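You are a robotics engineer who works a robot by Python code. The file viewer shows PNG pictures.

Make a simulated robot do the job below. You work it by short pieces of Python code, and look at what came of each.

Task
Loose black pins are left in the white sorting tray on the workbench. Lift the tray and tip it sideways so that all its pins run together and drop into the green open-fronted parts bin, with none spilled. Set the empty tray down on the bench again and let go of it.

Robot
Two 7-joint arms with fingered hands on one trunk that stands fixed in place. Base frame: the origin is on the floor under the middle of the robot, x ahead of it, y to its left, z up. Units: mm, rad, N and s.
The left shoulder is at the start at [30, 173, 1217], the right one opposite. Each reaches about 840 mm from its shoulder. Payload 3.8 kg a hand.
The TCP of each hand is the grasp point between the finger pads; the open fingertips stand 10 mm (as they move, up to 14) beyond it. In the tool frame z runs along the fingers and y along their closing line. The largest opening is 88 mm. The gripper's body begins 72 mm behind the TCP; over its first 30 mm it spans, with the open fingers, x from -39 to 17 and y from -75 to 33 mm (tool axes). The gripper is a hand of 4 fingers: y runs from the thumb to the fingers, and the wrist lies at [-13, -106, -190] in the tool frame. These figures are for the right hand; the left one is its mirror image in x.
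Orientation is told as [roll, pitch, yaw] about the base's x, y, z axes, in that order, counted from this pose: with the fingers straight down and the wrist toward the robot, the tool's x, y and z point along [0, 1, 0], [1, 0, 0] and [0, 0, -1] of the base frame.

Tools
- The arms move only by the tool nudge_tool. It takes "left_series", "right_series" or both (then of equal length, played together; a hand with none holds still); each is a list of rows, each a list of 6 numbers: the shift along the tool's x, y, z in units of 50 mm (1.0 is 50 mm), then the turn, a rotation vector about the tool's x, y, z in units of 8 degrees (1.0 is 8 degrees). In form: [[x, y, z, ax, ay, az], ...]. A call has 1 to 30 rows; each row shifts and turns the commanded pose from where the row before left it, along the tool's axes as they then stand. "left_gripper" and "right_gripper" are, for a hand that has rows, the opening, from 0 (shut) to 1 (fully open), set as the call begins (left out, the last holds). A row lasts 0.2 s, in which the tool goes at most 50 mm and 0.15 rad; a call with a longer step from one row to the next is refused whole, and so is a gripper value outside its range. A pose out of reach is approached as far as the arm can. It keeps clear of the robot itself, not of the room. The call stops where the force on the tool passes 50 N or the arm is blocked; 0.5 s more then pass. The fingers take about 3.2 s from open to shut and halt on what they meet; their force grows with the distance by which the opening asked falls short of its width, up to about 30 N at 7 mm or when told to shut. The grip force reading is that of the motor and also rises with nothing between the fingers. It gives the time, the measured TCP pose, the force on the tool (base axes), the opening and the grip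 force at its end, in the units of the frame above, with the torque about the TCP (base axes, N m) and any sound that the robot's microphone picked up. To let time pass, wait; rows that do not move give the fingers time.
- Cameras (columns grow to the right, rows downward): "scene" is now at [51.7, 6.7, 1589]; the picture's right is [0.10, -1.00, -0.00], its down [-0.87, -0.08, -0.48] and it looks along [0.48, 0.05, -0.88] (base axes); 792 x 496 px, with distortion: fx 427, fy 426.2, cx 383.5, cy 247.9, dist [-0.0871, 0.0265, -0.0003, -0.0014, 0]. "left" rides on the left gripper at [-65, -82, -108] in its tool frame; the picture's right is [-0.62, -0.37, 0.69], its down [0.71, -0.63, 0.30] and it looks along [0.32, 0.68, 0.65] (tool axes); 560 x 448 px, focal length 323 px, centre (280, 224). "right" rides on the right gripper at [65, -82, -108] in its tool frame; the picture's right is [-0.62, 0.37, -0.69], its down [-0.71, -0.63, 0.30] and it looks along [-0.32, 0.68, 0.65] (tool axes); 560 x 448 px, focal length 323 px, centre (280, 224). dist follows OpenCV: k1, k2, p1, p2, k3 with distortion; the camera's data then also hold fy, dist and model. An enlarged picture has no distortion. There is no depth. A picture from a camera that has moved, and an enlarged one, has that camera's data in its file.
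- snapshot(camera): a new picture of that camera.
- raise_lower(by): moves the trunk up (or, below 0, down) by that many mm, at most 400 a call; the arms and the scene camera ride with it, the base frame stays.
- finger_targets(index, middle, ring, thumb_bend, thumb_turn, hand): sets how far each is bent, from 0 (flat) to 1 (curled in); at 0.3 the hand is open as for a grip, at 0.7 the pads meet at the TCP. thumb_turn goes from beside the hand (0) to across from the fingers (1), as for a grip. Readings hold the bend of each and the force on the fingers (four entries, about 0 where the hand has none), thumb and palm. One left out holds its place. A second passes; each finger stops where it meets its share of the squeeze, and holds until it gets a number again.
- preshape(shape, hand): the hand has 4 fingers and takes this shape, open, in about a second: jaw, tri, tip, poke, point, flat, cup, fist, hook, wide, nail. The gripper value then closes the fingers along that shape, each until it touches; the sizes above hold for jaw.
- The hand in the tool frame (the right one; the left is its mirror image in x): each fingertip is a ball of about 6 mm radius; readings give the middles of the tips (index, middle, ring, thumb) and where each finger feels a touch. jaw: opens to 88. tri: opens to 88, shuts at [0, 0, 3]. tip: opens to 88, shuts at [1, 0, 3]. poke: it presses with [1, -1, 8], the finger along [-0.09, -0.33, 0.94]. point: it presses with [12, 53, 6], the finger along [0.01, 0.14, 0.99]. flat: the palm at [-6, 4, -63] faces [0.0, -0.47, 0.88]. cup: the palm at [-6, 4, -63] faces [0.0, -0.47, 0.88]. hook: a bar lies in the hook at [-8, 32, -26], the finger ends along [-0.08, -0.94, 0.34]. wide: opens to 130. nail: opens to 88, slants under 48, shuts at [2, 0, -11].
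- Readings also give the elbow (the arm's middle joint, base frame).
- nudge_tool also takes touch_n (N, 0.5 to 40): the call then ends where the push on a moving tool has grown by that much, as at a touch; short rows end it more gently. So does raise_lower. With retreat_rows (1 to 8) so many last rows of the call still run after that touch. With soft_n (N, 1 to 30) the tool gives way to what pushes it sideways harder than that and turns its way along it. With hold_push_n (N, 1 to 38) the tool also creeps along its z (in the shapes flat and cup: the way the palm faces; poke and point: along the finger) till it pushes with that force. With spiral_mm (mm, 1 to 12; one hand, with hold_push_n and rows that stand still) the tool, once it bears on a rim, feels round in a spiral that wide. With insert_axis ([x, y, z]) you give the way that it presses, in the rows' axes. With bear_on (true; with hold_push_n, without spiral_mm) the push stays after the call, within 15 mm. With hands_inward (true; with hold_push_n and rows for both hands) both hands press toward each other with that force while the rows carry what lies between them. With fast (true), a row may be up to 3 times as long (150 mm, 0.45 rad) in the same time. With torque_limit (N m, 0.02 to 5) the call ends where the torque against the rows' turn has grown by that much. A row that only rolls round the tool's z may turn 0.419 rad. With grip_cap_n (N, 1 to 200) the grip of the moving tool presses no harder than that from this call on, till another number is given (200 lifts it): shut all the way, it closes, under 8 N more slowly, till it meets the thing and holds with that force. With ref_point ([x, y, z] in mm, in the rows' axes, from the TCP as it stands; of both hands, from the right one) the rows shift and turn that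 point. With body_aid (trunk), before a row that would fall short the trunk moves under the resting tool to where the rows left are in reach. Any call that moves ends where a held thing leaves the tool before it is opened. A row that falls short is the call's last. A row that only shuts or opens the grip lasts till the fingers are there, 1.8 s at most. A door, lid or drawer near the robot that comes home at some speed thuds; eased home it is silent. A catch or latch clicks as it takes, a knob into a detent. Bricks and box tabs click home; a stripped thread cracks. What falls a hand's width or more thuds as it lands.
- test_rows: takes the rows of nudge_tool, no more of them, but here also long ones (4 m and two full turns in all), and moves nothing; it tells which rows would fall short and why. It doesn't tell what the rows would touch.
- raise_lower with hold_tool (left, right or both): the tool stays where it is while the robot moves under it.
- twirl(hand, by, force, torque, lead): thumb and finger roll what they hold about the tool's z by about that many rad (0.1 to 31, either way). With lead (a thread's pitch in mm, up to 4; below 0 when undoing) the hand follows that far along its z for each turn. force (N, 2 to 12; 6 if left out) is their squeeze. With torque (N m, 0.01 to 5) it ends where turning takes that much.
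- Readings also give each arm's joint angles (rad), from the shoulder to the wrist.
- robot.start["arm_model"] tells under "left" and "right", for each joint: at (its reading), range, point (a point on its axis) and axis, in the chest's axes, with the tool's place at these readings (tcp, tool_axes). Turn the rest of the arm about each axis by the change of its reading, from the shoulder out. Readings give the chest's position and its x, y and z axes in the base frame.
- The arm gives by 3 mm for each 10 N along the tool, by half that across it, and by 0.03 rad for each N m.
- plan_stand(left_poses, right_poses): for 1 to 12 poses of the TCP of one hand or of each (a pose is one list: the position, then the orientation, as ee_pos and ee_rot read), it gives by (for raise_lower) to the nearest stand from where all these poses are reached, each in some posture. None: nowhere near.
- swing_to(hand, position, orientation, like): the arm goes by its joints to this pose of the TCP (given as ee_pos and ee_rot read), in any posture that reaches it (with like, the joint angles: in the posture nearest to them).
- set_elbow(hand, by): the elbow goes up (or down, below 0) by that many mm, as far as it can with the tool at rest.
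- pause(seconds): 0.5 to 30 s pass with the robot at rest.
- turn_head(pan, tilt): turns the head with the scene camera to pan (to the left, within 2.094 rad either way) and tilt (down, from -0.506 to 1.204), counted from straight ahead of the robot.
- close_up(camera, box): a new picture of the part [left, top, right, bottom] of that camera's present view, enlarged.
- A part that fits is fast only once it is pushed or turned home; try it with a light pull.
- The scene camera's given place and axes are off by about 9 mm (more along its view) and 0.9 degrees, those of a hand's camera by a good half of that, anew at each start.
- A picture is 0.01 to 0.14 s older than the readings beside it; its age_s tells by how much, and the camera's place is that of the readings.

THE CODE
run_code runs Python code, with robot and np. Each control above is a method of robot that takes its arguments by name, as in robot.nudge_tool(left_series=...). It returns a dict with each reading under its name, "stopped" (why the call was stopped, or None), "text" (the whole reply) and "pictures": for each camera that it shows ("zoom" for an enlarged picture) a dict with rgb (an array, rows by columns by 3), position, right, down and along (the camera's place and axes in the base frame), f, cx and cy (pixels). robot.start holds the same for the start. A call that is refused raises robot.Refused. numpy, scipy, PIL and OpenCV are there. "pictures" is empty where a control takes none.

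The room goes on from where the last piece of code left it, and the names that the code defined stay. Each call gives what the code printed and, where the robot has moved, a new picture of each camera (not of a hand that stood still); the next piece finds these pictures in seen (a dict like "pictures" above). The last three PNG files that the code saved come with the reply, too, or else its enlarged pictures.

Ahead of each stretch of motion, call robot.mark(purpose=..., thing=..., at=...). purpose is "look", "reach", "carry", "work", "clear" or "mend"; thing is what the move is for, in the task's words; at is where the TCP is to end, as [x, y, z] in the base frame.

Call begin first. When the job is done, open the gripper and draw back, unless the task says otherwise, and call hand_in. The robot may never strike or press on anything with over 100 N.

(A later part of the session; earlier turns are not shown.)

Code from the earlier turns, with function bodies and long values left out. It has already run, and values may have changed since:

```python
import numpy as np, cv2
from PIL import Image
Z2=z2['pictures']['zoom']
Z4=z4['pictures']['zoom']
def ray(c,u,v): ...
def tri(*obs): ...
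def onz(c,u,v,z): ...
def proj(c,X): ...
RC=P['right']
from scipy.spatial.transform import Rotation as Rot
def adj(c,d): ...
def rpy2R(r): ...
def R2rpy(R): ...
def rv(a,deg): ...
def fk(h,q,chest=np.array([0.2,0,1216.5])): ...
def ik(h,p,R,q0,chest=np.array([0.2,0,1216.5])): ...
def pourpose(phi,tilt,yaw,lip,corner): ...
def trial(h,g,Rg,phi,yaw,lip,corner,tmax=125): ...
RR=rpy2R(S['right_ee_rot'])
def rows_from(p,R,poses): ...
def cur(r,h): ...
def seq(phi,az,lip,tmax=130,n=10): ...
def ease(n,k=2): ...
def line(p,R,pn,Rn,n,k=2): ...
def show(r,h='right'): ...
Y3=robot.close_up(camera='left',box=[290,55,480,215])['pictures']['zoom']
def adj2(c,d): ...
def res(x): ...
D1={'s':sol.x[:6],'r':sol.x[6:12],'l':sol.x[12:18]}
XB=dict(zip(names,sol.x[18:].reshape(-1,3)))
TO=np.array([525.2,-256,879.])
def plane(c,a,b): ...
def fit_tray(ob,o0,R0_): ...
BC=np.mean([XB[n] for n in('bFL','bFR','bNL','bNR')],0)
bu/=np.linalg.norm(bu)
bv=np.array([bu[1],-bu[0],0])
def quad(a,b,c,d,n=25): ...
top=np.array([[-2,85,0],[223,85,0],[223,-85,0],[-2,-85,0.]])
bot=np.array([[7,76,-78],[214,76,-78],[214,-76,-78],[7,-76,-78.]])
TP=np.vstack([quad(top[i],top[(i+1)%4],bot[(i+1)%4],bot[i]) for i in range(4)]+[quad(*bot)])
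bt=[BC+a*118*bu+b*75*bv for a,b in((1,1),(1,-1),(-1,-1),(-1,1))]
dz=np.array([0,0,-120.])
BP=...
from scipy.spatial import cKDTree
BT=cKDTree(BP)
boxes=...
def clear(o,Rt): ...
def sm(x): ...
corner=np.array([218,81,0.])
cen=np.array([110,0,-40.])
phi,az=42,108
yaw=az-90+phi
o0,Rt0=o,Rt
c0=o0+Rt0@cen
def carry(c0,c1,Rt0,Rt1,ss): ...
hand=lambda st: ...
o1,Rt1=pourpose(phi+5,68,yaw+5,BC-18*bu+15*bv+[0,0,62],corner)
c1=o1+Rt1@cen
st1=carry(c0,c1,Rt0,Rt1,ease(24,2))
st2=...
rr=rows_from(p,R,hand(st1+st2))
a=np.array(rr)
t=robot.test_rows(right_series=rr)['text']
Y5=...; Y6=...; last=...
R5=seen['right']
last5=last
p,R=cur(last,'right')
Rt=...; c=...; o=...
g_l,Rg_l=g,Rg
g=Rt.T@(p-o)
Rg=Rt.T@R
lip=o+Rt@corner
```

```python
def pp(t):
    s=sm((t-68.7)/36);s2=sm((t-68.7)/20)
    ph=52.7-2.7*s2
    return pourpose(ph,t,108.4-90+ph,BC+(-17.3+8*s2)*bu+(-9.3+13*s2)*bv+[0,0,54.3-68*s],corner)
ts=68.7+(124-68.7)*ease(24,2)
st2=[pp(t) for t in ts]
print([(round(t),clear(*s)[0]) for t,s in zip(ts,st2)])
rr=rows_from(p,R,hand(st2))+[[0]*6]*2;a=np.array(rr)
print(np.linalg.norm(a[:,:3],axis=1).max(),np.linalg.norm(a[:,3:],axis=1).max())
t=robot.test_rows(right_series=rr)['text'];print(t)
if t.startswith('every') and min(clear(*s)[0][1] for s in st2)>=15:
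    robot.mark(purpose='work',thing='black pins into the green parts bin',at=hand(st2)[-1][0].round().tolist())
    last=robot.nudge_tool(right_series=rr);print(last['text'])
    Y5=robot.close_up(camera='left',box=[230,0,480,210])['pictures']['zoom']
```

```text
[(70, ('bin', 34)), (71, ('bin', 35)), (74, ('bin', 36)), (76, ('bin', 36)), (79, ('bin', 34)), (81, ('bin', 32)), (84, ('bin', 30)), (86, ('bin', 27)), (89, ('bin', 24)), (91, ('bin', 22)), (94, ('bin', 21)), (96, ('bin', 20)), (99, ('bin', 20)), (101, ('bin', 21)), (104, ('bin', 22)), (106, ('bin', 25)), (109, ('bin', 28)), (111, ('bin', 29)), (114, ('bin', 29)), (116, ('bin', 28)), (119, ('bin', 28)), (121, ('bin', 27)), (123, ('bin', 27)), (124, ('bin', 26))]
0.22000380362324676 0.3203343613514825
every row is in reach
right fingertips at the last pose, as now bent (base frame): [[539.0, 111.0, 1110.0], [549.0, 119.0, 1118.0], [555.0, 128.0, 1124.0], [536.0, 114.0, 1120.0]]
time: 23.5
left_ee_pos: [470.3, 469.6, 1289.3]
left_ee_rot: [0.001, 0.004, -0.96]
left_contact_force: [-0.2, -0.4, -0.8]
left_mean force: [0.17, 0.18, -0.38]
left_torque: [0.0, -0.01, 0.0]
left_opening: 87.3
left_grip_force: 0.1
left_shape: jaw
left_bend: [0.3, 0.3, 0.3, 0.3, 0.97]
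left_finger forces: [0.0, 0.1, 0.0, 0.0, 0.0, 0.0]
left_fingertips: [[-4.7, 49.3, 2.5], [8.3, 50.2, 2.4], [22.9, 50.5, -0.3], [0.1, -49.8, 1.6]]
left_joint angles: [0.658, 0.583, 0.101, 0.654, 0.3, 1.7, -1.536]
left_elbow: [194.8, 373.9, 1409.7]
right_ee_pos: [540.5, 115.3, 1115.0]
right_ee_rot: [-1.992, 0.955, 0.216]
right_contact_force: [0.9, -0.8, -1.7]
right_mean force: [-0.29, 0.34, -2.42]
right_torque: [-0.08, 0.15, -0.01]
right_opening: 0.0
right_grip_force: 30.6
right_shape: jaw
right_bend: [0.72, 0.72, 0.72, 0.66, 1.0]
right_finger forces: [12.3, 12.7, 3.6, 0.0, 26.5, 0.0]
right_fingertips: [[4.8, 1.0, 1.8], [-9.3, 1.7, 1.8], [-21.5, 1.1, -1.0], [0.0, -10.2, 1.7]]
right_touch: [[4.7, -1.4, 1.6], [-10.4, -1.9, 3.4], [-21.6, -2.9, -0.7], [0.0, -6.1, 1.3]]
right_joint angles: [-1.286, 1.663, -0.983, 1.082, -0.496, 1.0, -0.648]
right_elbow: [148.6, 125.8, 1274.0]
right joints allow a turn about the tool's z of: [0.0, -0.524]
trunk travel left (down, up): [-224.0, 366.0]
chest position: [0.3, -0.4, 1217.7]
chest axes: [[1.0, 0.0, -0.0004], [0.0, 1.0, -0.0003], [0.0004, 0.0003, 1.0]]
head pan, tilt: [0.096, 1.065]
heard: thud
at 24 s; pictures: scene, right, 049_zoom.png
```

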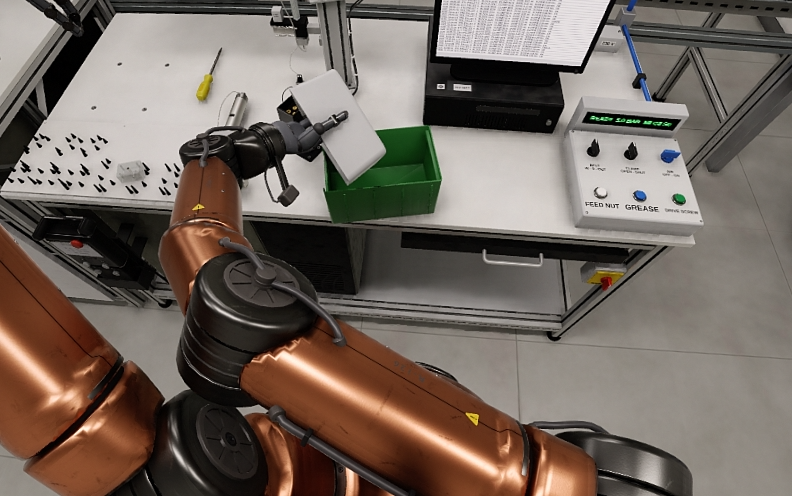

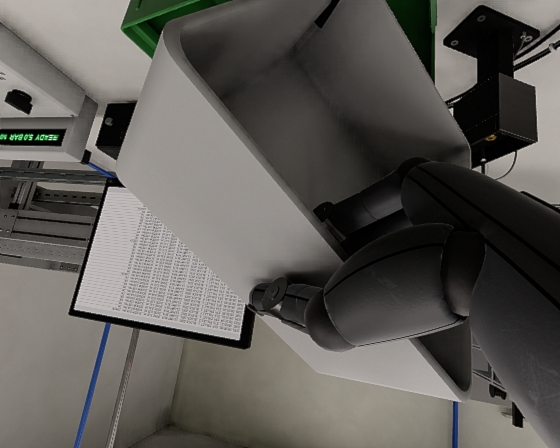

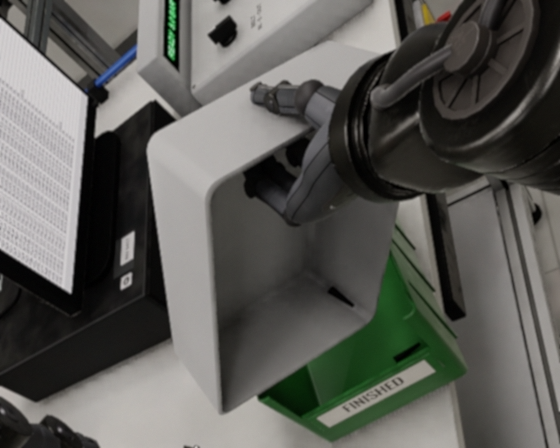

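```python
R6=seen['right'];last6=last
Y7=robot.close_up(camera='left',box=[340,105,460,205])['pictures']['zoom']
Y6=robot.close_up(camera='scene',box=[270,55,460,235])['pictures']['zoom']
Y8=robot.close_up(camera='right',box=[250,0,400,120])['pictures']['zoom']
```

```text
at 24 s; pictures: 051_zoom.png, 052_zoom.png, 053_zoom.png
```

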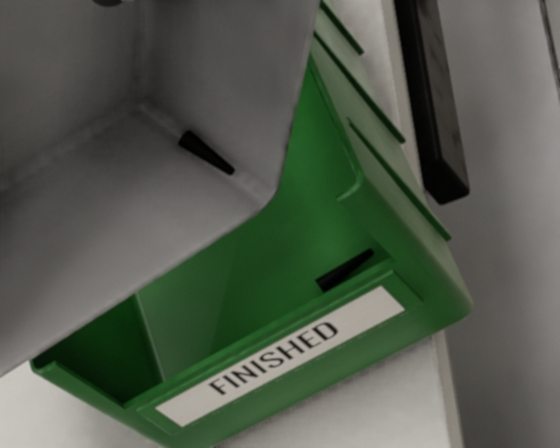

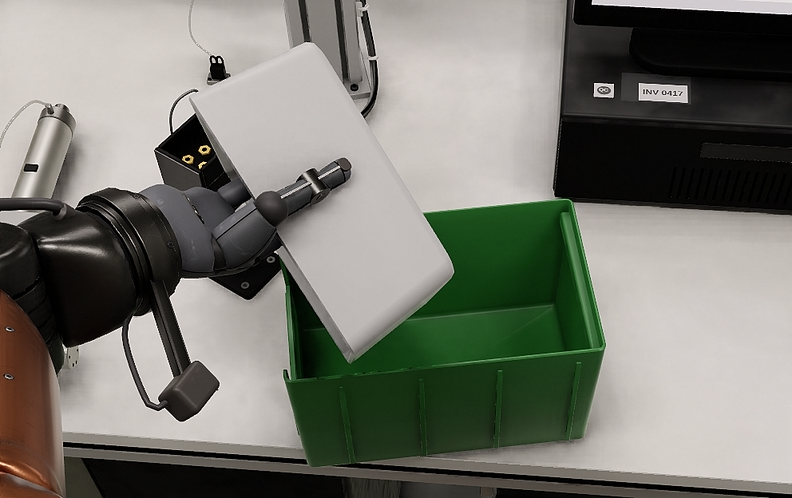

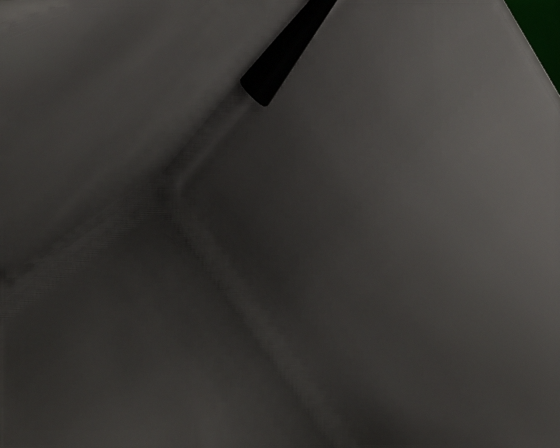

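```python
p,R=cur(last,'right');g_c,Rg_c=g,Rg
Rg_=rv([0,1,0],20)@Rg;Rt=R@Rg_.T;o=p-Rt@g
o,Rt,c=fit_tray([('tNL','s',Y6,350,361),('tNR','s',Y6,191,98),
 ('tFL','l',Y7,270,203),('tFR','l',Y5,222,411),('tNR','l',Y5,211,188),
 ('tNL','r',R6,171,26),('tFR','r',R6,469,152),('tNR','r',R6,468,400)],o,Rt)
print(o,np.degrees(Rot.from_matrix(Rt).as_euler('xyz')),c)
g=Rt.T@(p-o);Rg=Rt.T@R;print(g,np.degrees(R2rpy(Rg)))
def info(o,Rt):
    lip=o+Rt@corner;print('lip',lip,round((lip-BC)@bu),round((lip-BC)@bv),'grav',-Rt[2],'tilt',round(np.degrees(np.arccos(Rt[2,2])),1),'phi',round(np.degrees(np.arctan2(-Rt[2,0],-Rt[2,1])),1),'az',round(np.degrees(np.arctan2(Rt[1,2],Rt[0,2])),1),clear(o,Rt))
info(o,Rt)
for n in('bFL','bFR','bNR','bNL'):print(n,proj(adj2(Y7,D1['l']),XB[n]),proj(adj2(Y6,D1['s']),XB[n]))
AL=adj2(Y7,D1['l'])
for uv in((320,286),(372,252)):
    X=onz(AL,*uv,810);print(X,(X-BC)@bu,(X-BC)@bv)
print('front wall top',tri((adj2(Z4,D1['l']),137,283),(adj2(Y3,D1['l']),226,394),(adj2(Z2,D1['s']),183,188)))
Y9=robot.close_up(camera='left',box=[390,145,440,185])['pictures']['zoom']
L6=robot.snapshot(camera='left')['pictures']['left']
```

```text
[ 502.76  148.6  1106.44] [-114.19   53.75   14.55] 17.488590989581542
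[  9.75  -8.24 -49.43] [1.83 0.74 1.41]
lip [578.18 133.89 886.94] 74 -31 grav [0.81 0.54 0.24] tilt 104.0 phi 56.2 az 124.5 [('bin', 9), ('feed', 42)]
bFL [ 38.48 372.57] [275.48 229.24]
bFR [-58.05  10.08] [569.84 200.29]
bNR [ 195.99 -191.3 ] [605.64 347.75]
bNL [360.62 184.33] [286.81 380.69]
[590.4 131.5 810. ] 69.40175064460388 -19.85371249832664
[565.8 123.6 810. ] 66.85725687196465 -45.56549095569908
front wall top (array([661.5, 191.8, 866.5]), [0.6, 0.3, 0.3])
at 24 s; pictures: 054_zoom.png
```

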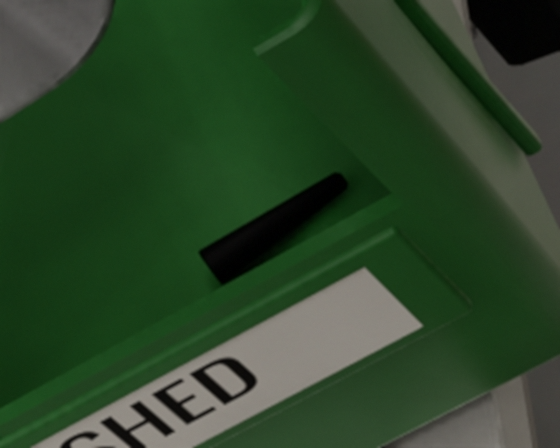

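```python
oF,RtF=o,Rt;lipF=o+Rt@corner
def st3f(ph,az,tilt,u,v,z,n=22):
    o1,R1=pourpose(ph,tilt,az-90+ph,BC+u*bu+v*bv+[0,0,z],corner);l1=o1+R1@corner
    w=Rot.from_matrix(R1@RtF.T).as_rotvec();out=[]
    for s in np.linspace(0,1,n+1)[1:]:
        a=sm(s/.5);Rr=Rot.from_rotvec(w*sm((s-.25)/.75)).as_matrix()@RtF
        out.append((lipF+(l1-lipF)*a-Rr@corner,Rr))
    return out
for args in((52,118,122,-5,0,-14),(52,124,122,-5,-3,-14),(48,124,128,-5,-3,-14),(52,124,130,-5,-3,-14)):
    st3=st3f(*args);rr=rows_from(p,R,hand(st3))
    print(args,[clear(*s)[0][1] for s in st3],robot.test_rows(right_series=rr)['text'])
```

```text
(52, 118, 122, -5, 0, -14) [11, 14, 18, 22, 27, 29, 29, 29, 29, 29, 29, 29, 29, 30, 30, 30, 30, 30, 30, 30, 30, 30] every row is in reach
right fingertips at the last pose, as now bent (base frame): [[537.0, 97.0, 1116.0], [545.0, 105.0, 1123.0], [551.0, 116.0, 1128.0], [532.0, 101.0, 1126.0]]
(52, 124, 122, -5, -3, -14) [11, 14, 17, 21, 26, 30, 31, 31, 31, 31, 32, 32, 33, 33, 33, 34, 34, 34, 35, 35, 35, 35] every row is in reach
right fingertips at the last pose, as now bent (base frame): [[531.0, 87.0, 1116.0], [538.0, 96.0, 1123.0], [543.0, 107.0, 1129.0], [525.0, 90.0, 1126.0]]
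(48, 124, 128, -5, -3, -14) [11, 14, 17, 21, 26, 30, 31, 31, 32, 32, 33, 34, 35, 36, 36, 34, 33, 31, 30, 29, 29, 28] every row is in reach
right fingertips at the last pose, as now bent (base frame): [[508.0, 94.0, 1104.0], [514.0, 104.0, 1111.0], [519.0, 116.0, 1116.0], [502.0, 98.0, 1113.0]]
(52, 124, 130, -5, -3, -14) [11, 14, 17, 21, 26, 30, 31, 31, 31, 31, 32, 32, 32, 33, 33, 33, 33, 33, 32, 31, 31, 31] every row is in reach
right fingertips at the last pose, as now bent (base frame): [[515.0, 110.0, 1104.0], [522.0, 121.0, 1111.0], [526.0, 132.0, 1115.0], [509.0, 115.0, 1113.0]]
at 24 s; pictures: scene
```

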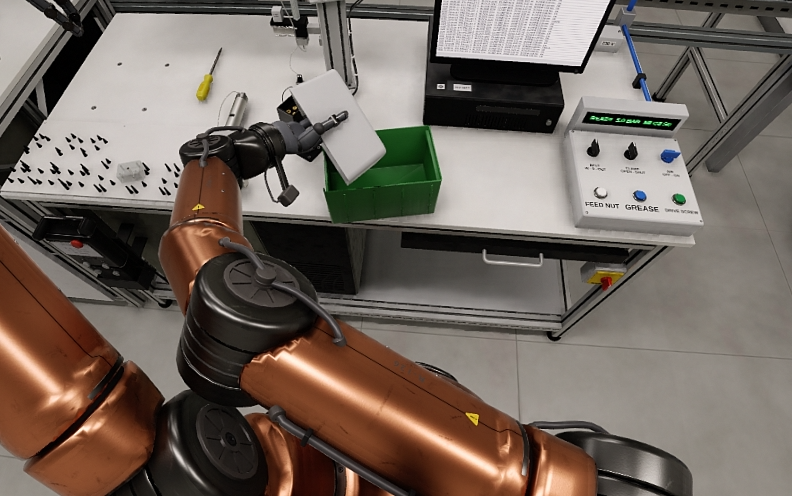

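```python
st3=st3f(52,122,123,-20,0,-18,n=20);rr=rows_from(p,R,hand(st3))+[[0]*6]*2
cl=[clear(*s)[0][1] for s in st3];t=robot.test_rows(right_series=rr)['text'];print(cl,t)
if t.startswith('every') and min(cl[4:])>=15:
    robot.mark(purpose='work',thing='black pins into the green parts bin',at=hand(st3)[-1][0].round().tolist())
    last=robot.nudge_tool(right_series=rr);show(last);print(last['text'][-60:])
    Y5=robot.close_up(camera='left',box=[230,0,480,210])['pictures']['zoom']
    Y6=robot.close_up(camera='scene',box=[270,55,460,235])['pictures']['zoom']
```

```text
[11, 15, 19, 23, 28, 27, 27, 26, 22, 21, 23, 25, 27, 28, 28, 28, 28, 28, 29, 29] every row is in reach
right fingertips at the last pose, as now bent (base frame): [[536.0, 79.0, 1111.0], [543.0, 88.0, 1118.0], [549.0, 99.0, 1123.0], [530.0, 83.0, 1121.0]]
stopped None t 28.5 chest [0.6, 0.9, 1216.6]
right_ee_pos [537.7, 84.6, 1113.5]
right_ee_rot [-2.376, 0.731, -0.089]
right_contact_force [-0.4, 0.1, -1.8]
right_mean force [-0.25, -0.33, -2.44]
right_torque [0.03, 0.17, 0.0]
right_opening 0.0
right_grip_force 30.0
right_shape jaw
right_bend [0.72, 0.72, 0.72, 0.66, 1.0]
right_finger forces [13.0, 14.4, 2.4, 0.1, 28.0, 0.1]
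right_fingertips [[6.3, 0.4, 1.9], [-9.3, 1.7, 1.8], [-22.8, 1.1, -0.7], [0.0, -10.2, 1.7]]
right_touch [[6.0, -2.5, 2.6], [-10.1, -2.7, 4.1], [-22.6, -3.6, 0.7], [-0.2, -6.4, 2.0]]
right_joint angles [-1.234, 1.724, -0.862, 1.154, -0.958, 1.157, -0.314]
right_elbow [156.3, 120.5, 1250.6]
right joints allow a turn about the tool's z of [0.0, -0.524]
0003], [0.0004, 0.0003, 1.0]]
head pan, tilt: [0.096, 1.065]
at 29 s; pictures: scene, right, 063_zoom.png, 064_zoom.png
```

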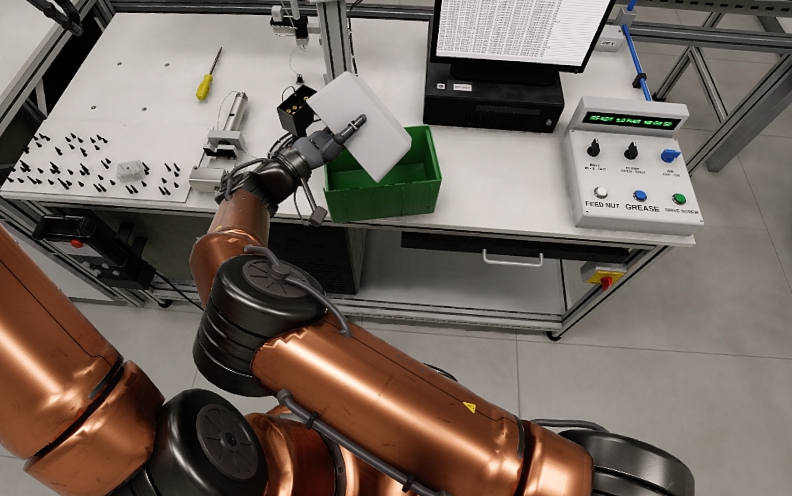

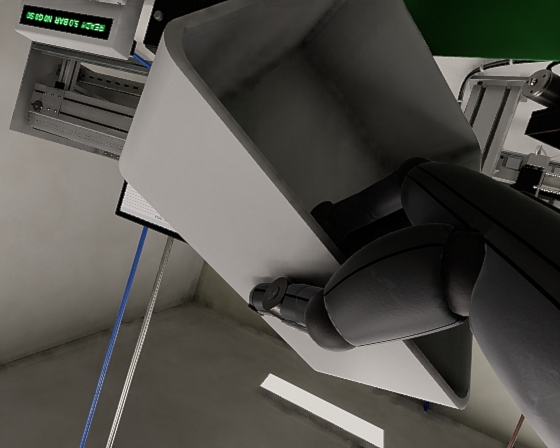

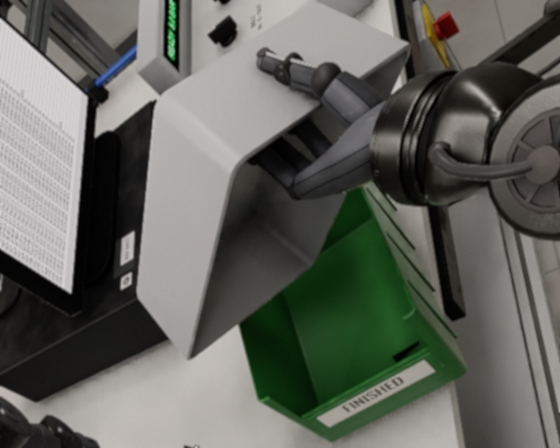

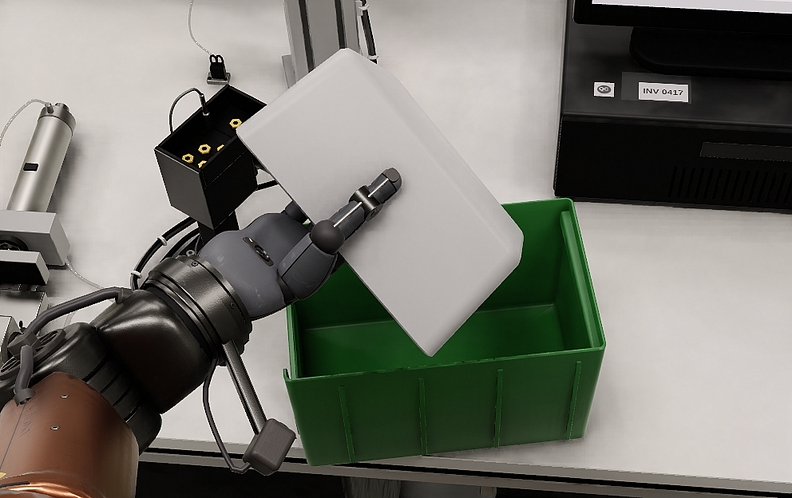

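```python
last7=last;R7=seen['right']
Y7=robot.close_up(camera='left',box=[310,70,460,210])['pictures']['zoom']
Y8=robot.close_up(camera='scene',box=[310,150,400,225])['pictures']['zoom']
def gam(a,gm=.55):return (255*(a/255.)**gm).astype(np.uint8)
Image.fromarray(gam(Y7['rgb'])).save('a.png');Image.fromarray(gam(Y8['rgb'])).save('b.png');Image.fromarray(gam(R7['rgb'])).save('c.png')
```

```text
at 29 s; pictures: a.png, b.png, c.png
```

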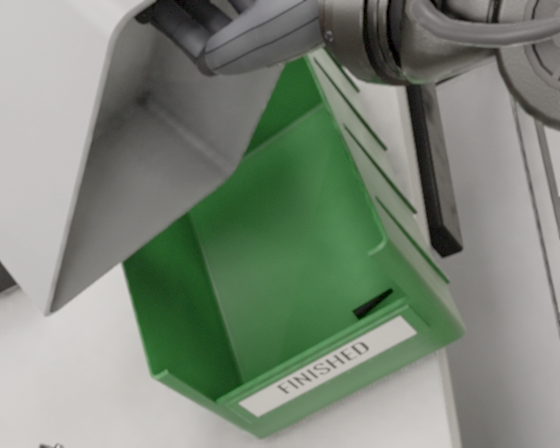

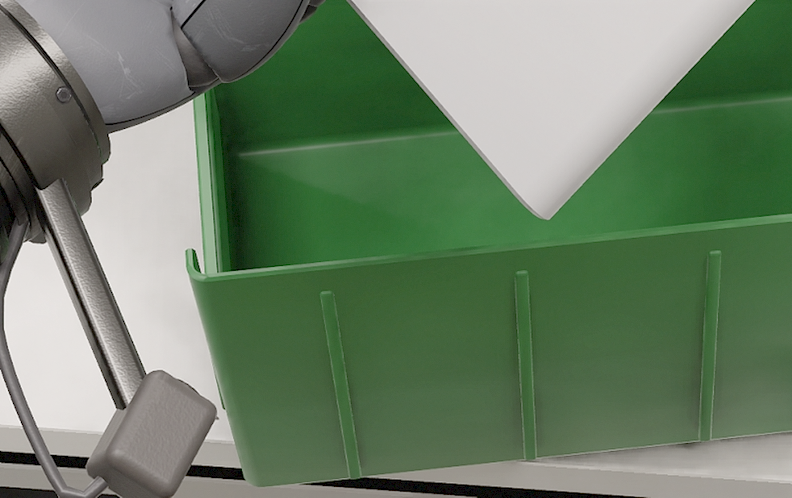

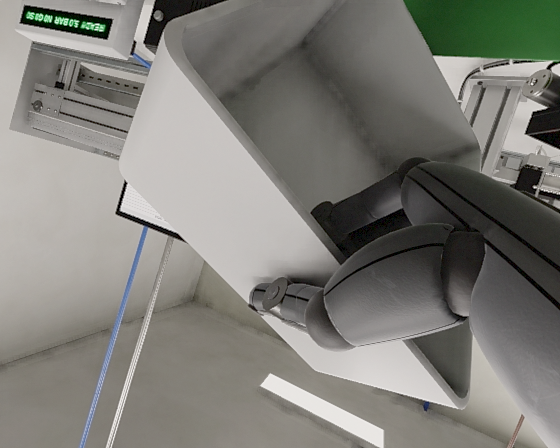

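```python
p,R=cur(last,'right');g_f,Rg_f=g,Rg
def tray_of(p,R,g,Rg):Rt=R@Rg.T;return p-Rt@g,Rt
# place: a little left of and behind the old place
oP=TO+[20,22,0];RP=rv([0,0,1],-4)
pE,RE=oP+RP@g_l+[0,0,70],RP@Rg_l
p5,R5_=cur(last5,'right')
from scipy.interpolate import CubicSpline
from scipy.spatial.transform import RotationSpline
def back(mid,Rm,ss):
    Rq=Rot.from_rotvec(Rot.from_matrix(Rm@R.T).as_rotvec()*.25).as_matrix()@R
    k=[0,.17,.52,1]
    cs=CubicSpline(k,[p,p+[8,-30,80],mid,pE],bc_type='natural');rs=RotationSpline(k,Rot.from_matrix([R,Rq,Rm,RE]))
    return [(cs(s),rs(s).as_matrix()) for s in ss]
def camR(p,R):
    B=RR.T@np.array([RC['right'],RC['down'],RC['along']]).T
    B=R@B;return dict(position=p+R@np.array([65,-82,-108.]),right=B[:,0],down=B[:,1],along=B[:,2],f=323.1,cx=280,cy=224)
tg=[BC+95*bu-55*bv+[0,0,-112],BC+95*bu-10*bv+[0,0,-112]]
for dy,mid in((0,[585,-80,1195]),(-20,[560,-60,1195]),(15,[600,-60,1195])):
  print(dy)
  bk=back(np.array(mid,float),rv([0,0,1],dy)@R5_,np.linspace(0,1,21)[1:])
  for pp_,RR_ in bk:
    c=camR(pp_,RR_);d=c['position']-BC
    print(pp_.round(),round(np.degrees(np.arccos(tray_of(pp_,RR_,g_f,Rg_f)[1][2,2]))),clear(*tray_of(pp_,RR_,g_f,Rg_f))[0],clear(*tray_of(pp_,RR_,g_l,Rg_l))[0],'cam uv',round(d@bu),round(d@bv),round(d[2]),[proj(c,x).round() for x in tg])
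```

```text
0
[ 539.   78. 1140.] 118 ('bin', 46) ('bin', 53) cam uv 99 -211 190 [array([ 617., -431.]), array([ 582., -276.])]
[ 541.   69. 1164.] 113 ('bin', 59) ('bin', 69) cam uv 92 -211 224 [array([ 559., -424.]), array([ 539., -283.])]
[ 544.   59. 1186.] 107 ('bin', 70) ('bin', 81) cam uv 82 -211 256 [array([ 501., -394.]), array([ 492., -271.])]
[ 548.   46. 1203.] 101 ('bin', 75) ('bin', 88) cam uv 67 -211 286 [array([ 445., -340.]), array([ 445., -238.])]
[ 554.   30. 1215.] 93 ('bin', 80) ('bin', 94) cam uv 47 -209 313 [array([ 394., -274.]), array([ 401., -192.])]
[ 560.   12. 1222.] 85 ('bin', 87) ('bin', 99) cam uv 22 -207 335 [array([ 352., -210.]), array([ 363., -145.])]
[ 567.   -8. 1224.] 77 ('bin', 97) ('bin', 98) cam uv -7 -203 352 [array([ 317., -156.]), array([ 331., -102.])]
[ 574.  -29. 1221.] 69 ('bin', 104) ('bin', 91) cam uv -38 -199 362 [array([ 287., -114.]), array([303., -67.])]
[ 579.  -50. 1213.] 61 ('bin', 105) ('bin', 83) cam uv -69 -196 364 [array([260., -82.]), array([278., -41.])]
[ 584.  -72. 1201.] 53 ('bin', 108) ('bin', 76) cam uv -99 -194 358 [array([234., -62.]), array([254., -25.])]
[ 586.  -92. 1184.] 46 ('bin', 113) ('bin', 69) cam uv -124 -195 344 [array([206., -55.]), array([229., -19.])]
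[ 587. -111. 1164.] 41 ('bin', 119) ('bin', 61) cam uv -144 -199 322 [array([174., -58.]), array([201., -23.])]
[ 587. -130. 1139.] 36 ('bin', 121) ('bin', 50) cam uv -159 -205 295 [array([135., -71.]), array([168., -35.])]
[ 585. -147. 1111.] 32 ('bin', 109) ('bin', 38) cam uv -170 -211 264 [array([ 87., -93.]), array([128., -56.])]
[ 581. -164. 1081.] 28 ('bin', 94) ('bin', 27) cam uv -178 -218 229 [array([  24., -125.]), array([ 77., -84.])]
[ 577. -180. 1048.] 25 ('bin', 76) ('bin', 24) cam uv -183 -224 193 [array([ -59., -168.]), array([  11., -121.])]
[ 572. -196. 1013.] 23 ('bin', 64) ('bin', 43) cam uv -188 -229 156 [array([-176., -229.]), array([ -78., -170.])]
[ 566. -211.  977.] 22 ('bin', 63) ('bin', 67) cam uv -192 -234 119 [array([-351., -317.]), array([-202., -236.])]
[ 560. -226.  939.] 23 ('bin', 73) ('pc', 68) cam uv -198 -237 83 [array([-636., -456.]), array([-386., -327.])]
[ 553. -241.  902.] 24 ('ctl', 59) ('ctl', 42) cam uv -206 -242 47 [array([-1158.,  -700.]), array([-673., -459.])]
-20
[ 540.   77. 1140.] 118 ('bin', 48) ('bin', 53) cam uv 101 -208 189 [array([ 626., -464.]), array([ 591., -298.])]
[ 542.   69. 1164.] 113 ('bin', 64) ('bin', 69) cam uv 97 -206 221 [array([ 569., -484.]), array([ 550., -325.])]
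[ 545.   59. 1186.] 107 ('bin', 77) ('bin', 82) cam uv 90 -205 251 [array([ 504., -471.]), array([ 501., -329.])]
[ 547.   47. 1203.] 101 ('bin', 87) ('bin', 91) cam uv 82 -204 280 [array([ 437., -422.]), array([ 446., -304.])]
[ 550.   34. 1215.] 94 ('bin', 93) ('bin', 97) cam uv 70 -202 306 [array([ 374., -353.]), array([ 393., -260.])]
[ 552.   19. 1222.] 86 ('bin', 101) ('bin', 101) cam uv 54 -200 328 [array([ 323., -283.]), array([ 347., -210.])]
[ 554.    2. 1224.] 78 ('bin', 111) ('bin', 101) cam uv 36 -199 345 [array([ 281., -219.]), array([ 309., -163.])]
[ 556.  -15. 1221.] 69 ('bin', 114) ('bin', 95) cam uv 14 -197 356 [array([ 247., -167.]), array([ 277., -122.])]
[ 558.  -34. 1213.] 61 ('bin', 116) ('bin', 85) cam uv -10 -197 360 [array([ 218., -127.]), array([249., -89.])]
[ 560.  -52. 1201.] 53 ('bin', 120) ('bin', 76) cam uv -34 -197 357 [array([190., -99.]), array([223., -67.])]
[ 560.  -71. 1184.] 46 ('bin', 125) ('bin', 67) cam uv -57 -199 346 [array([160., -84.]), array([196., -54.])]
[ 561.  -90. 1164.] 40 ('bin', 119) ('bin', 56) cam uv -79 -203 327 [array([127., -79.]), array([166., -52.])]
[ 561. -109. 1139.] 34 ('bin', 110) ('bin', 44) cam uv -98 -208 302 [array([ 86., -84.]), array([131., -58.])]
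[ 561. -128. 1111.] 29 ('bin', 100) ('bin', 32) cam uv -116 -213 272 [array([ 37., -98.]), array([ 89., -71.])]
[ 560. -147. 1081.] 25 ('bin', 92) ('bin', 21) cam uv -132 -219 238 [array([ -25., -122.]), array([ 38., -93.])]
[ 559. -166. 1048.] 22 ('bin', 74) ('bin', 27) cam uv -147 -224 202 [array([-108., -160.]), array([ -28., -125.])]
[ 558. -184. 1013.] 20 ('bin', 58) ('bin', 47) cam uv -161 -229 164 [array([-222., -217.]), array([-114., -170.])]
[ 556. -203.  977.] 20 ('bin', 57) ('bin', 61) cam uv -175 -233 125 [array([-391., -304.]), array([-234., -234.])]
[ 555. -222.  939.] 22 ('bin', 70) ('bin', 72) cam uv -190 -238 86 [array([-664., -447.]), array([-408., -325.])]
[ 553. -241.  902.] 24 ('ctl', 59) ('ctl', 42) cam uv -206 -242 47 [array([-1158.,  -700.]), array([-673., -459.])]
15
[ 539.   77. 1140.] 118 ('bin', 45) ('bin', 53) cam uv 96 -213 191 [array([ 615., -410.]), array([ 580., -261.])]
[ 541.   69. 1164.] 113 ('bin', 56) ('bin', 68) cam uv 87 -215 226 [array([ 558., -388.]), array([ 535., -256.])]
[ 544.   59. 1186.] 107 ('bin', 63) ('bin', 79) cam uv 75 -216 259 [array([ 501., -347.]), array([ 489., -235.])]
[ 549.   47. 1203.] 101 ('bin', 67) ('bin', 87) cam uv 57 -215 290 [array([ 447., -287.]), array([ 443., -196.])]
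[ 557.   34. 1215.] 93 ('bin', 71) ('bin', 93) cam uv 35 -212 318 [array([ 398., -219.]), array([ 399., -147.])]
[ 565.   19. 1222.] 85 ('bin', 80) ('bin', 99) cam uv 8 -206 341 [array([ 357., -157.]), array([361., -98.])]
[ 575.    2. 1224.] 76 ('bin', 92) ('bin', 100) cam uv -23 -199 358 [array([ 322., -106.]), array([328., -56.])]
[ 584.  -15. 1221.] 68 ('bin', 98) ('bin', 95) cam uv -55 -191 367 [array([292., -65.]), array([300., -22.])]
[ 592.  -34. 1213.] 60 ('bin', 99) ('bin', 92) cam uv -87 -183 367 [array([265., -36.]), array([275.,   3.])]
[ 598.  -52. 1201.] 53 ('bin', 103) ('bin', 90) cam uv -116 -179 359 [array([240., -18.]), array([252.,  19.])]
[ 602.  -71. 1184.] 47 ('bin', 106) ('bin', 88) cam uv -140 -179 342 [array([213., -12.]), array([229.,  24.])]
[ 603.  -90. 1164.] 42 ('bin', 111) ('bin', 83) cam uv -159 -183 319 [array([184., -17.]), array([204.,  19.])]
[ 602. -109. 1139.] 37 ('bin', 118) ('bin', 69) cam uv -172 -191 290 [array([150., -31.]), array([176.,   6.])]
[ 599. -128. 1111.] 34 ('bin', 112) ('bin', 52) cam uv -180 -200 257 [array([108., -55.]), array([142., -16.])]
[ 594. -147. 1081.] 31 ('bin', 93) ('bin', 35) cam uv -185 -210 222 [array([ 53., -88.]), array([ 98., -46.])]
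[ 588. -166. 1048.] 28 ('bin', 72) ('bin', 21) cam uv -187 -219 186 [array([ -23., -133.]), array([ 39., -85.])]
[ 580. -184. 1013.] 26 ('bin', 57) ('bin', 24) cam uv -189 -226 150 [array([-132., -196.]), array([ -44., -138.])]
[ 572. -203.  977.] 24 ('bin', 55) ('bin', 54) cam uv -192 -232 115 [array([-301., -287.]), array([-166., -208.])]
[ 563. -222.  939.] 24 ('bin', 68) ('pc', 64) cam uv -197 -237 80 [array([-589., -432.]), array([-355., -308.])]
[ 553. -241.  902.] 24 ('ctl', 59) ('ctl', 42) cam uv -206 -242 47 [array([-1158.,  -700.]), array([-673., -459.])]
at 29 s; pictures: none, as the robot has not moved
```

```python
oP=TO+[22,12,0];RP=rv([0,0,1],-3)
pE,RE=oP+RP@g_l+[0,0,55],RP@Rg_l
def back(ss):
    Rm=R5_
    Rq=Rot.from_rotvec(Rot.from_matrix(Rm@R.T).as_rotvec()*.25).as_matrix()@R
    Rz=Rot.from_rotvec(Rot.from_matrix(RE@Rm.T).as_rotvec()*.72).as_matrix()@Rm
    k=[0,.16,.45,.76,1]
    cs=CubicSpline(k,[p,p+[8,-30,70],[580,-90,1180],[572,-215,1060],pE],bc_type='natural');rs=RotationSpline(k,Rot.from_matrix([R,Rq,Rm,Rz,RE]))
    return [(cs(s),rs(s).as_matrix()) for s in np.clip(ss,0,1)]
bk=back(ease(30,2))
c1_=[clear(*tray_of(*b,g_f,Rg_f))[0][1] for b in bk];c2_=[clear(*tray_of(*b,g_l,Rg_l))[0][1] for b in bk];c3_=[clear(*tray_of(*b,g_c,Rg_c))[0][1] for b in bk]
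print(c1_,c2_,c3_,sep='\n')
rr=rows_from(p,R,bk);a=np.array(rr);n1=np.linalg.norm(a[:,:3],axis=1);n2=np.linalg.norm(a[:,3:],axis=1);print(n1,n2)
t=robot.test_rows(right_series=rr)['text'];print(t)
if t.startswith('every') and min(c1_+c2_+c3_)>=22 and n1.max()<1 and n2.max()<1.07:
    robot.mark(purpose='carry',thing='empty white sorting tray',at=pE.round().tolist())
    last=robot.nudge_tool(right_series=rr);show(last);print(last['text'][-60:])
    Y5=robot.close_up(camera='left',box=[310,0,440,100])['pictures']['zoom']
    Y6=robot.close_up(camera='scene',box=[460,90,600,240])['pictures']['zoom']
```

```text
[33, 42, 51, 59, 64, 66, 64, 64, 67, 75, 79, 82, 88, 98, 111, 127, 133, 134, 134, 131, 126, 118, 110, 102, 95, 92, 82, 59, 49, 47]
[41, 48, 59, 68, 73, 77, 79, 80, 77, 72, 65, 60, 57, 56, 58, 60, 63, 66, 70, 76, 85, 94, 102, 95, 84, 75, 68, 51, 38, 34]
[33, 39, 50, 59, 66, 70, 72, 72, 70, 65, 60, 54, 51, 51, 52, 53, 56, 58, 61, 65, 71, 78, 84, 91, 83, 70, 64, 53, 44, 43]
[0.13 0.25 0.36 0.34 0.32 0.31 0.32 0.34 0.37 0.39 0.41 0.42 0.43 0.42 0.41 0.4  0.4  0.4  0.4  0.41 0.42 0.44 0.47 0.49 0.52 0.54 0.55 0.56 0.38 0.19] [0.17 0.32 0.47 0.49 0.55 0.65 0.76 0.84 0.9  0.92 0.92 0.91 0.89 0.91 0.95 1.01 1.05 1.07 1.07 1.03 0.95 0.85 0.71 0.58 0.49 0.43 0.41 0.42 0.3  0.16]
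every row is in reach
right fingertips at the last pose, as now bent (base frame): [[557.0, -246.0, 885.0], [558.0, -261.0, 885.0], [558.0, -275.0, 888.0], [548.0, -252.0, 881.0]]
at 29 s; pictures: scene
```

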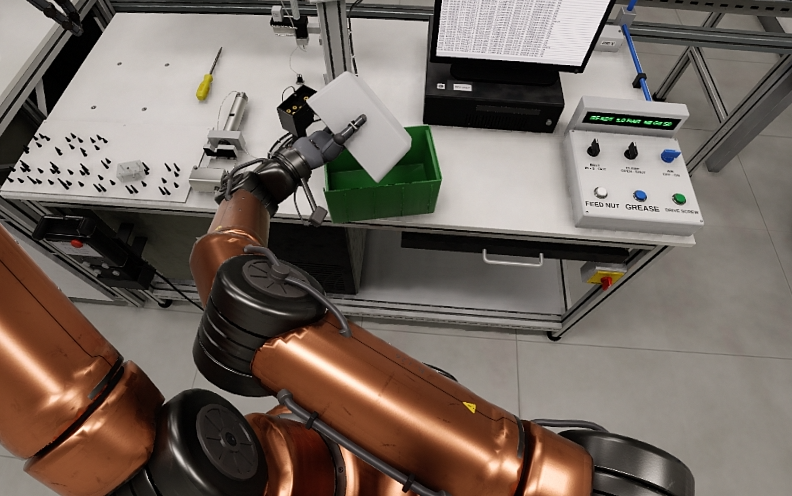

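```python
ds=np.diff(np.r_[0,ease(30,2)])*np.minimum(1,.9/n2);bk=back(np.cumsum(ds)/ds.sum())
rr=rows_from(p,R,bk);a=np.array(rr);n1=np.linalg.norm(a[:,:3],axis=1);n2=np.linalg.norm(a[:,3:],axis=1);print(n1.max(),n2.max())
t=robot.test_rows(right_series=rr)['text'];print(t)
if t.startswith('every') and n1.max()<1 and n2.max()<1.07:
    robot.mark(purpose='carry',thing='empty white sorting tray',at=pE.round().tolist())
    last=robot.nudge_tool(right_series=rr);show(last);print(last['text'][-60:])
    Y5=robot.close_up(camera='left',box=[310,0,440,100])['pictures']['zoom']
    Y6=robot.close_up(camera='scene',box=[460,90,600,240])['pictures']['zoom']
```

```text
0.5785872198759083 0.9483725498104334
every row is in reach
right fingertips at the last pose, as now bent (base frame): [[557.0, -246.0, 885.0], [558.0, -261.0, 885.0], [558.0, -275.0, 888.0], [547.0, -252.0, 881.0]]
stopped None t 35.0 chest [0.8, 0.5, 1216.9]
right_ee_pos [556.7, -252.4, 885.8]
right_ee_rot [0.014, -0.413, 0.074]
right_contact_force [-0.3, 0.4, -1.8]
right_torque [0.03, 0.24, -0.02]
right_opening 0.0
right_grip_force 30.1
right_shape jaw
right_bend [0.71, 0.72, 0.72, 0.66, 1.0]
right_finger forces [16.5, 11.6, 1.8, 0.0, 30.2, 0.1]
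right_fingertips [[5.6, 3.2, 3.3], [-9.3, 1.7, 1.8], [-22.9, -0.1, -1.1], [1.4, -8.3, 1.2]]
right_touch [[6.4, 0.3, 2.5], [-8.7, -2.1, 1.9], [-21.9, -4.6, -1.9], [-0.2, -5.1, 2.3]]
right_joint angles [0.635, 1.056, 0.227, 1.895, -0.347, -0.806, -0.522]
right_elbow [275.3, -377.5, 1281.6]
right joints allow a turn about the tool's z of [5.411, -0.698]
.0, 0.0], [0.0006, 0.0, 1.0]]
head pan, tilt: [0.096, 1.065]
at 35 s; pictures: scene, right, 072_zoom.png, 073_zoom.png
```

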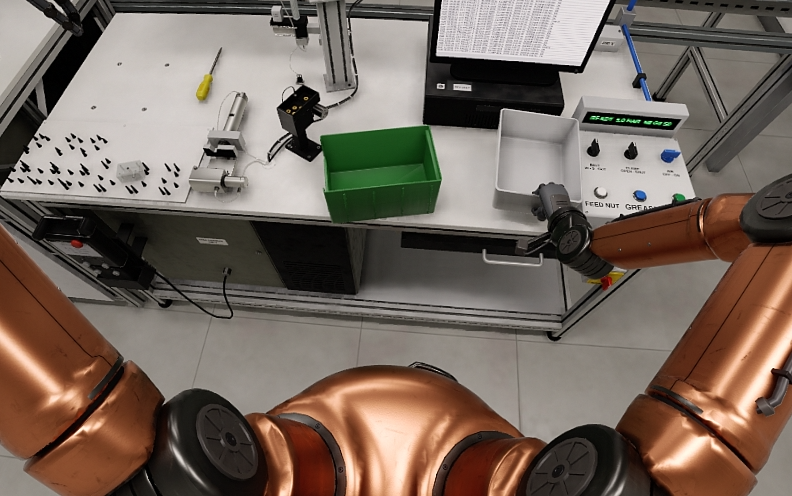

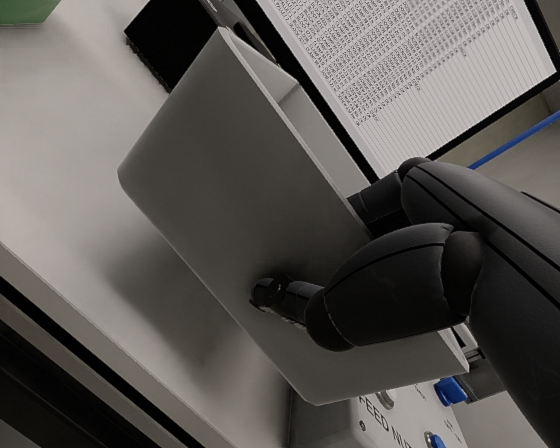

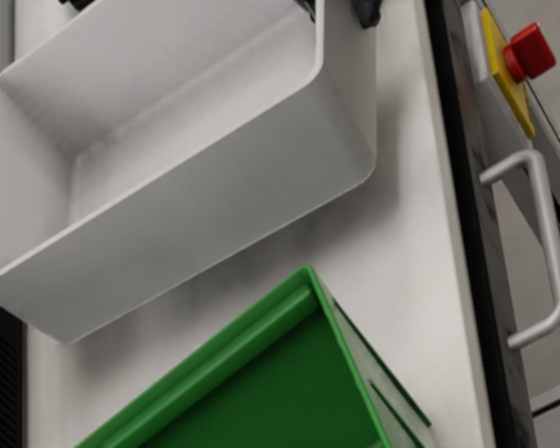

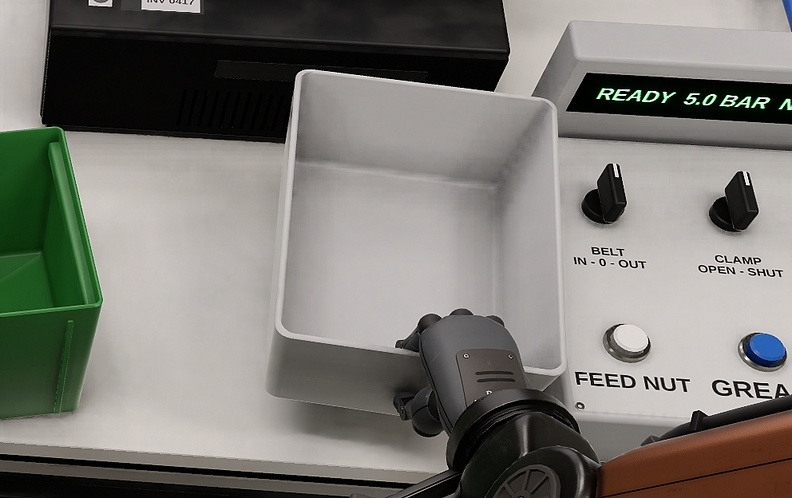

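```python
R8=seen['right'];p,R=cur(last,'right');o,Rt=tray_of(p,R,g_l,Rg_l)
o,Rt,c=fit_tray([('tFL','s',Y6,300,72),('tFR','s',Y6,553,103),('tNR','s',Y6,563,373),('tNL','s',Y6,279,335),
 ('tNL','l',Y5,318,75),('tFR','l',Y5,0,74),('tNL','r',R8,221,28),('tNR','r',R8,468,372)],o,Rt)
print(o,np.degrees(Rot.from_matrix(Rt).as_euler('xyz')),c)
g=Rt.T@(p-o);Rg=Rt.T@R;print(g,np.degrees(R2rpy(Rg)))
oP=TO+[22,14,0];RP=rv([0,0,1],-4)
pD,RD=oP+RP@g+[0,0,-3],RP@Rg;print(pD,clear(oP,RP))
if c<30:
    robot.mark(purpose='carry',thing='empty white sorting tray',at=pD.round().tolist())
    path=line(p,R,pD+[0,0,9],RD,5,1)+[(pD+[0,0,z],RD) for z in(7,5,3,1.5,0)]
    last=robot.nudge_tool(right_series=rows_from(p,R,path),touch_n=3);show(last)
```

```text
[ 547.46 -245.4   932.53] [-0.25  0.11 -5.79] 4.768427561051119
[  9.99  -5.83 -46.74] [  1.05 -23.81   9.93]
[ 556.76 -248.51  829.26] [('bench', 0), ('ctl', 25)]
stopped stopped in row 10 (right hand): the force on the tool changed by as much as was asked; the commanded pose now lies on the row's line, as far along as the tool got t 38.6 chest [0.6, 0.5, 1216.9]
right_ee_pos [556.0, -247.6, 833.1]
right_ee_rot [0.019, -0.417, 0.099]
right_contact_force [-0.1, 0.5, -1.6]
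right_torque [0.02, 0.26, 0.02]
right_opening 0.0
right_grip_force 29.9
right_shape jaw
right_bend [0.71, 0.72, 0.72, 0.66, 1.0]
right_finger forces [17.0, 12.4, 1.4, 0.0, 30.7, 0.0]
right_fingertips [[5.6, 3.2, 3.3], [-9.1, -0.9, 1.6], [-22.9, -0.1, -1.1], [1.4, -8.3, 1.2]]
right_touch [[4.7, -0.4, 2.4], [-8.6, -3.5, 1.1], [-22.2, -3.7, -2.5], [0.2, -5.0, 1.1]]
right_joint angles [0.661, 1.213, 0.208, 1.765, -0.452, -0.817, -0.497]
right_elbow [282.4, -378.8, 1228.1]
right joints allow a turn about the tool's z of [5.934, -5.411]
at 39 s; pictures: scene, right
```

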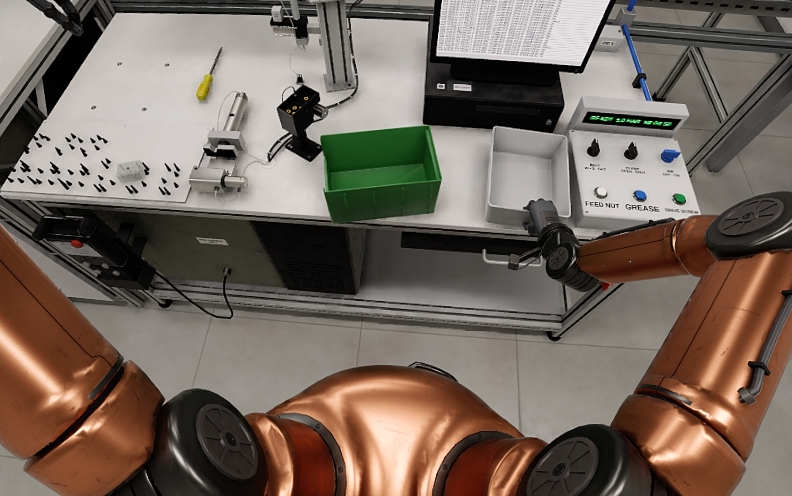

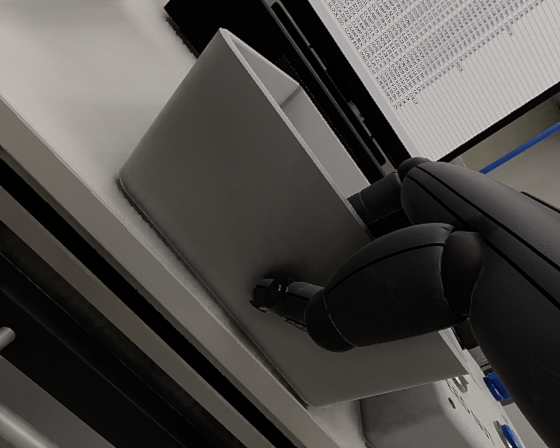

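```python
p,R=cur(last,'right')
robot.mark(purpose='clear',thing='empty white sorting tray',at=(p+[0,0,-1.5]).round().tolist())
last=robot.nudge_tool(right_series=rows_from(p,R,[(p+[0,0,-1.5],R)])+[[0]*6]*5,right_gripper=0.45);show(last)
for pos,rp in(([600,-40,1090],[0,-15,55]),([600,-60,1090],[0,-20,60]),([590,-60,1080],[0,-20,70]),([600,-90,1100],[0,-20,75])):
    c=camR(np.array(pos,float),rpy2R(np.radians(rp)));d=c['position']-BC
    print(pos,rp,'cam uv',round(d@bu),round(d@bv),round(d[2]),[proj(c,x).round() for x in tg+[BC+108*bu-68*bv+[0,0,-115]]])
```

```text
stopped None t 40.0 chest [0.5, 0.6, 1216.9]
right_ee_pos [555.8, -247.9, 830.5]
right_ee_rot [0.019, -0.417, 0.099]
right_contact_force [-0.1, 0.3, 1.0]
right_mean force [0.1, -0.15, 0.46]
right_torque [-0.01, 0.02, 0.01]
right_opening 39.9
right_grip_force 0.0
right_shape jaw
right_bend [0.52, 0.52, 0.53, 0.51, 1.0]
right_finger forces [0.0, 0.0, 0.1, 0.0, 0.0, 0.0]
right_fingertips [[5.1, 26.2, 2.9], [-8.3, 25.9, 2.5], [-23.0, 26.3, -0.6], [0.1, -26.4, 1.6]]
right_joint angles [0.661, 1.216, 0.208, 1.759, -0.452, -0.815, -0.496]
right_elbow [280.5, -374.3, 1229.3]
right joints allow a turn about the tool's z of [5.934, -5.411]
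[600, -40, 1090] [0, -15, 55] cam uv -125 -169 252 [array([ -0., 207.]), array([ 50., 213.]), array([-18., 196.])]
[600, -60, 1090] [0, -20, 60] cam uv -161 -175 242 [array([  1., 212.]), array([ 48., 221.]), array([-16., 200.])]
[590, -60, 1080] [0, -20, 70] cam uv -180 -176 232 [array([ 54., 221.]), array([ 94., 234.]), array([ 42., 210.])]
[600, -90, 1100] [0, -20, 75] cam uv -221 -167 252 [array([ 65., 215.]), array([100., 229.]), array([ 56., 204.])]
at 40 s; pictures: scene, right
```

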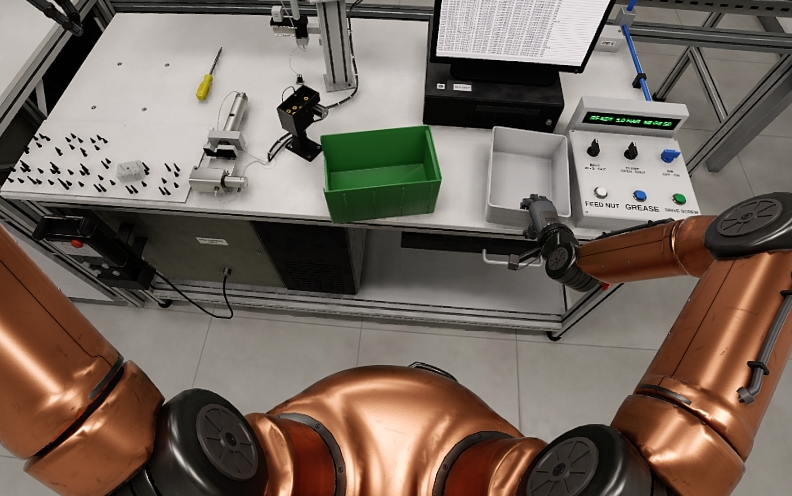

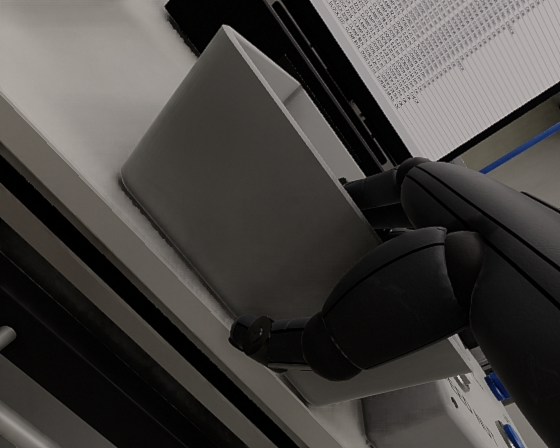

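```python
from scipy.optimize import minimize
q0=np.array(last['right_joint angles']);p,R=cur(last,'right')
T3=[BC+a*bu+b*bv+[0,0,-115] for a,b in((108,-66),(108,20),(50,-66))]
def cost(q):
    pp_,RR_,pts=fk('right',q);c=camR(pp_,RR_);d=c['position']-BC
    e=np.sum((q-q0)**2)*.5+np.sum((pp_-p)**2)/200**2+Rot.from_matrix(RR_@R.T).magnitude()**2
    h=lambda x:max(0,x)**2
    e+=h(-72-d@bv)/50+h(1060-pp_[2])/100+h(pp_[0]-700)/100+h(.6-q[3])*50
    for x in T3:
        if (x-c['position'])@c['along']<50:return 1e4
        u,v=proj(c,x);e+=(h(20-u)+h(u-190)+h(20-v)+h(v-420))/300
    return e
qs,_=ik('right',np.array([680,-80,1100.]),rpy2R(np.radians([25,0,40])),q0)
s=minimize(cost,qs,method='BFGS');pV,RV,_=fk('right',s.x);c=camR(pV,RV);d=c['position']-BC
print(s.fun,s.x,pV,np.degrees(R2rpy(RV)),d@bu,d@bv,d[2],[proj(c,x).round() for x in T3])
up=np.array([-.17,0,1.])
path=[(p+up*z,R) for z in(8,24,46,70)]
a0=p+up*70;a1=p+up*190
w=Rot.from_matrix(RV@R.T).as_rotvec()
ws=np.r_[np.ones(9),.66,.33]
for s_ in np.cumsum(ws)/ws.sum():path.append(((1-s_)**2*a0+2*s_*(1-s_)*a1+s_*s_*pV,Rot.from_rotvec(w*(.5*sm(s_)+.5*s_)).as_matrix()@R))
rr=rows_from(p,R,path);a=np.array(rr);print(np.linalg.norm(a[:,:3],axis=1),np.linalg.norm(a[:,3:],axis=1))
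print(robot.test_rows(right_series=rr)['text'])
```

```text
4.267647877325193 [0.35 0.96 0.43 1.33 0.   0.38 0.13] [ 647.8   -92.97 1059.44] [44.23 11.69 -4.83] -173.43173443036852 -72.39690686856362 274.723967113056 [array([ 19., 415.]), array([ 58., 332.]), array([ 72., 420.])]
[0.16 0.32 0.45 0.49 0.47 0.44 0.43 0.44 0.47 0.51 0.57 0.63 0.7  0.5  0.26] [0.   0.   0.   0.   0.44 0.61 0.74 0.82 0.86 0.86 0.82 0.73 0.61 0.31 0.13]
every row is in reach
right fingertips at the last pose, as now bent (base frame): [[673.0, -89.0, 1056.0], [671.0, -99.0, 1046.0], [668.0, -111.0, 1039.0], [621.0, -89.0, 1064.0]]
at 40 s; pictures: scene
```

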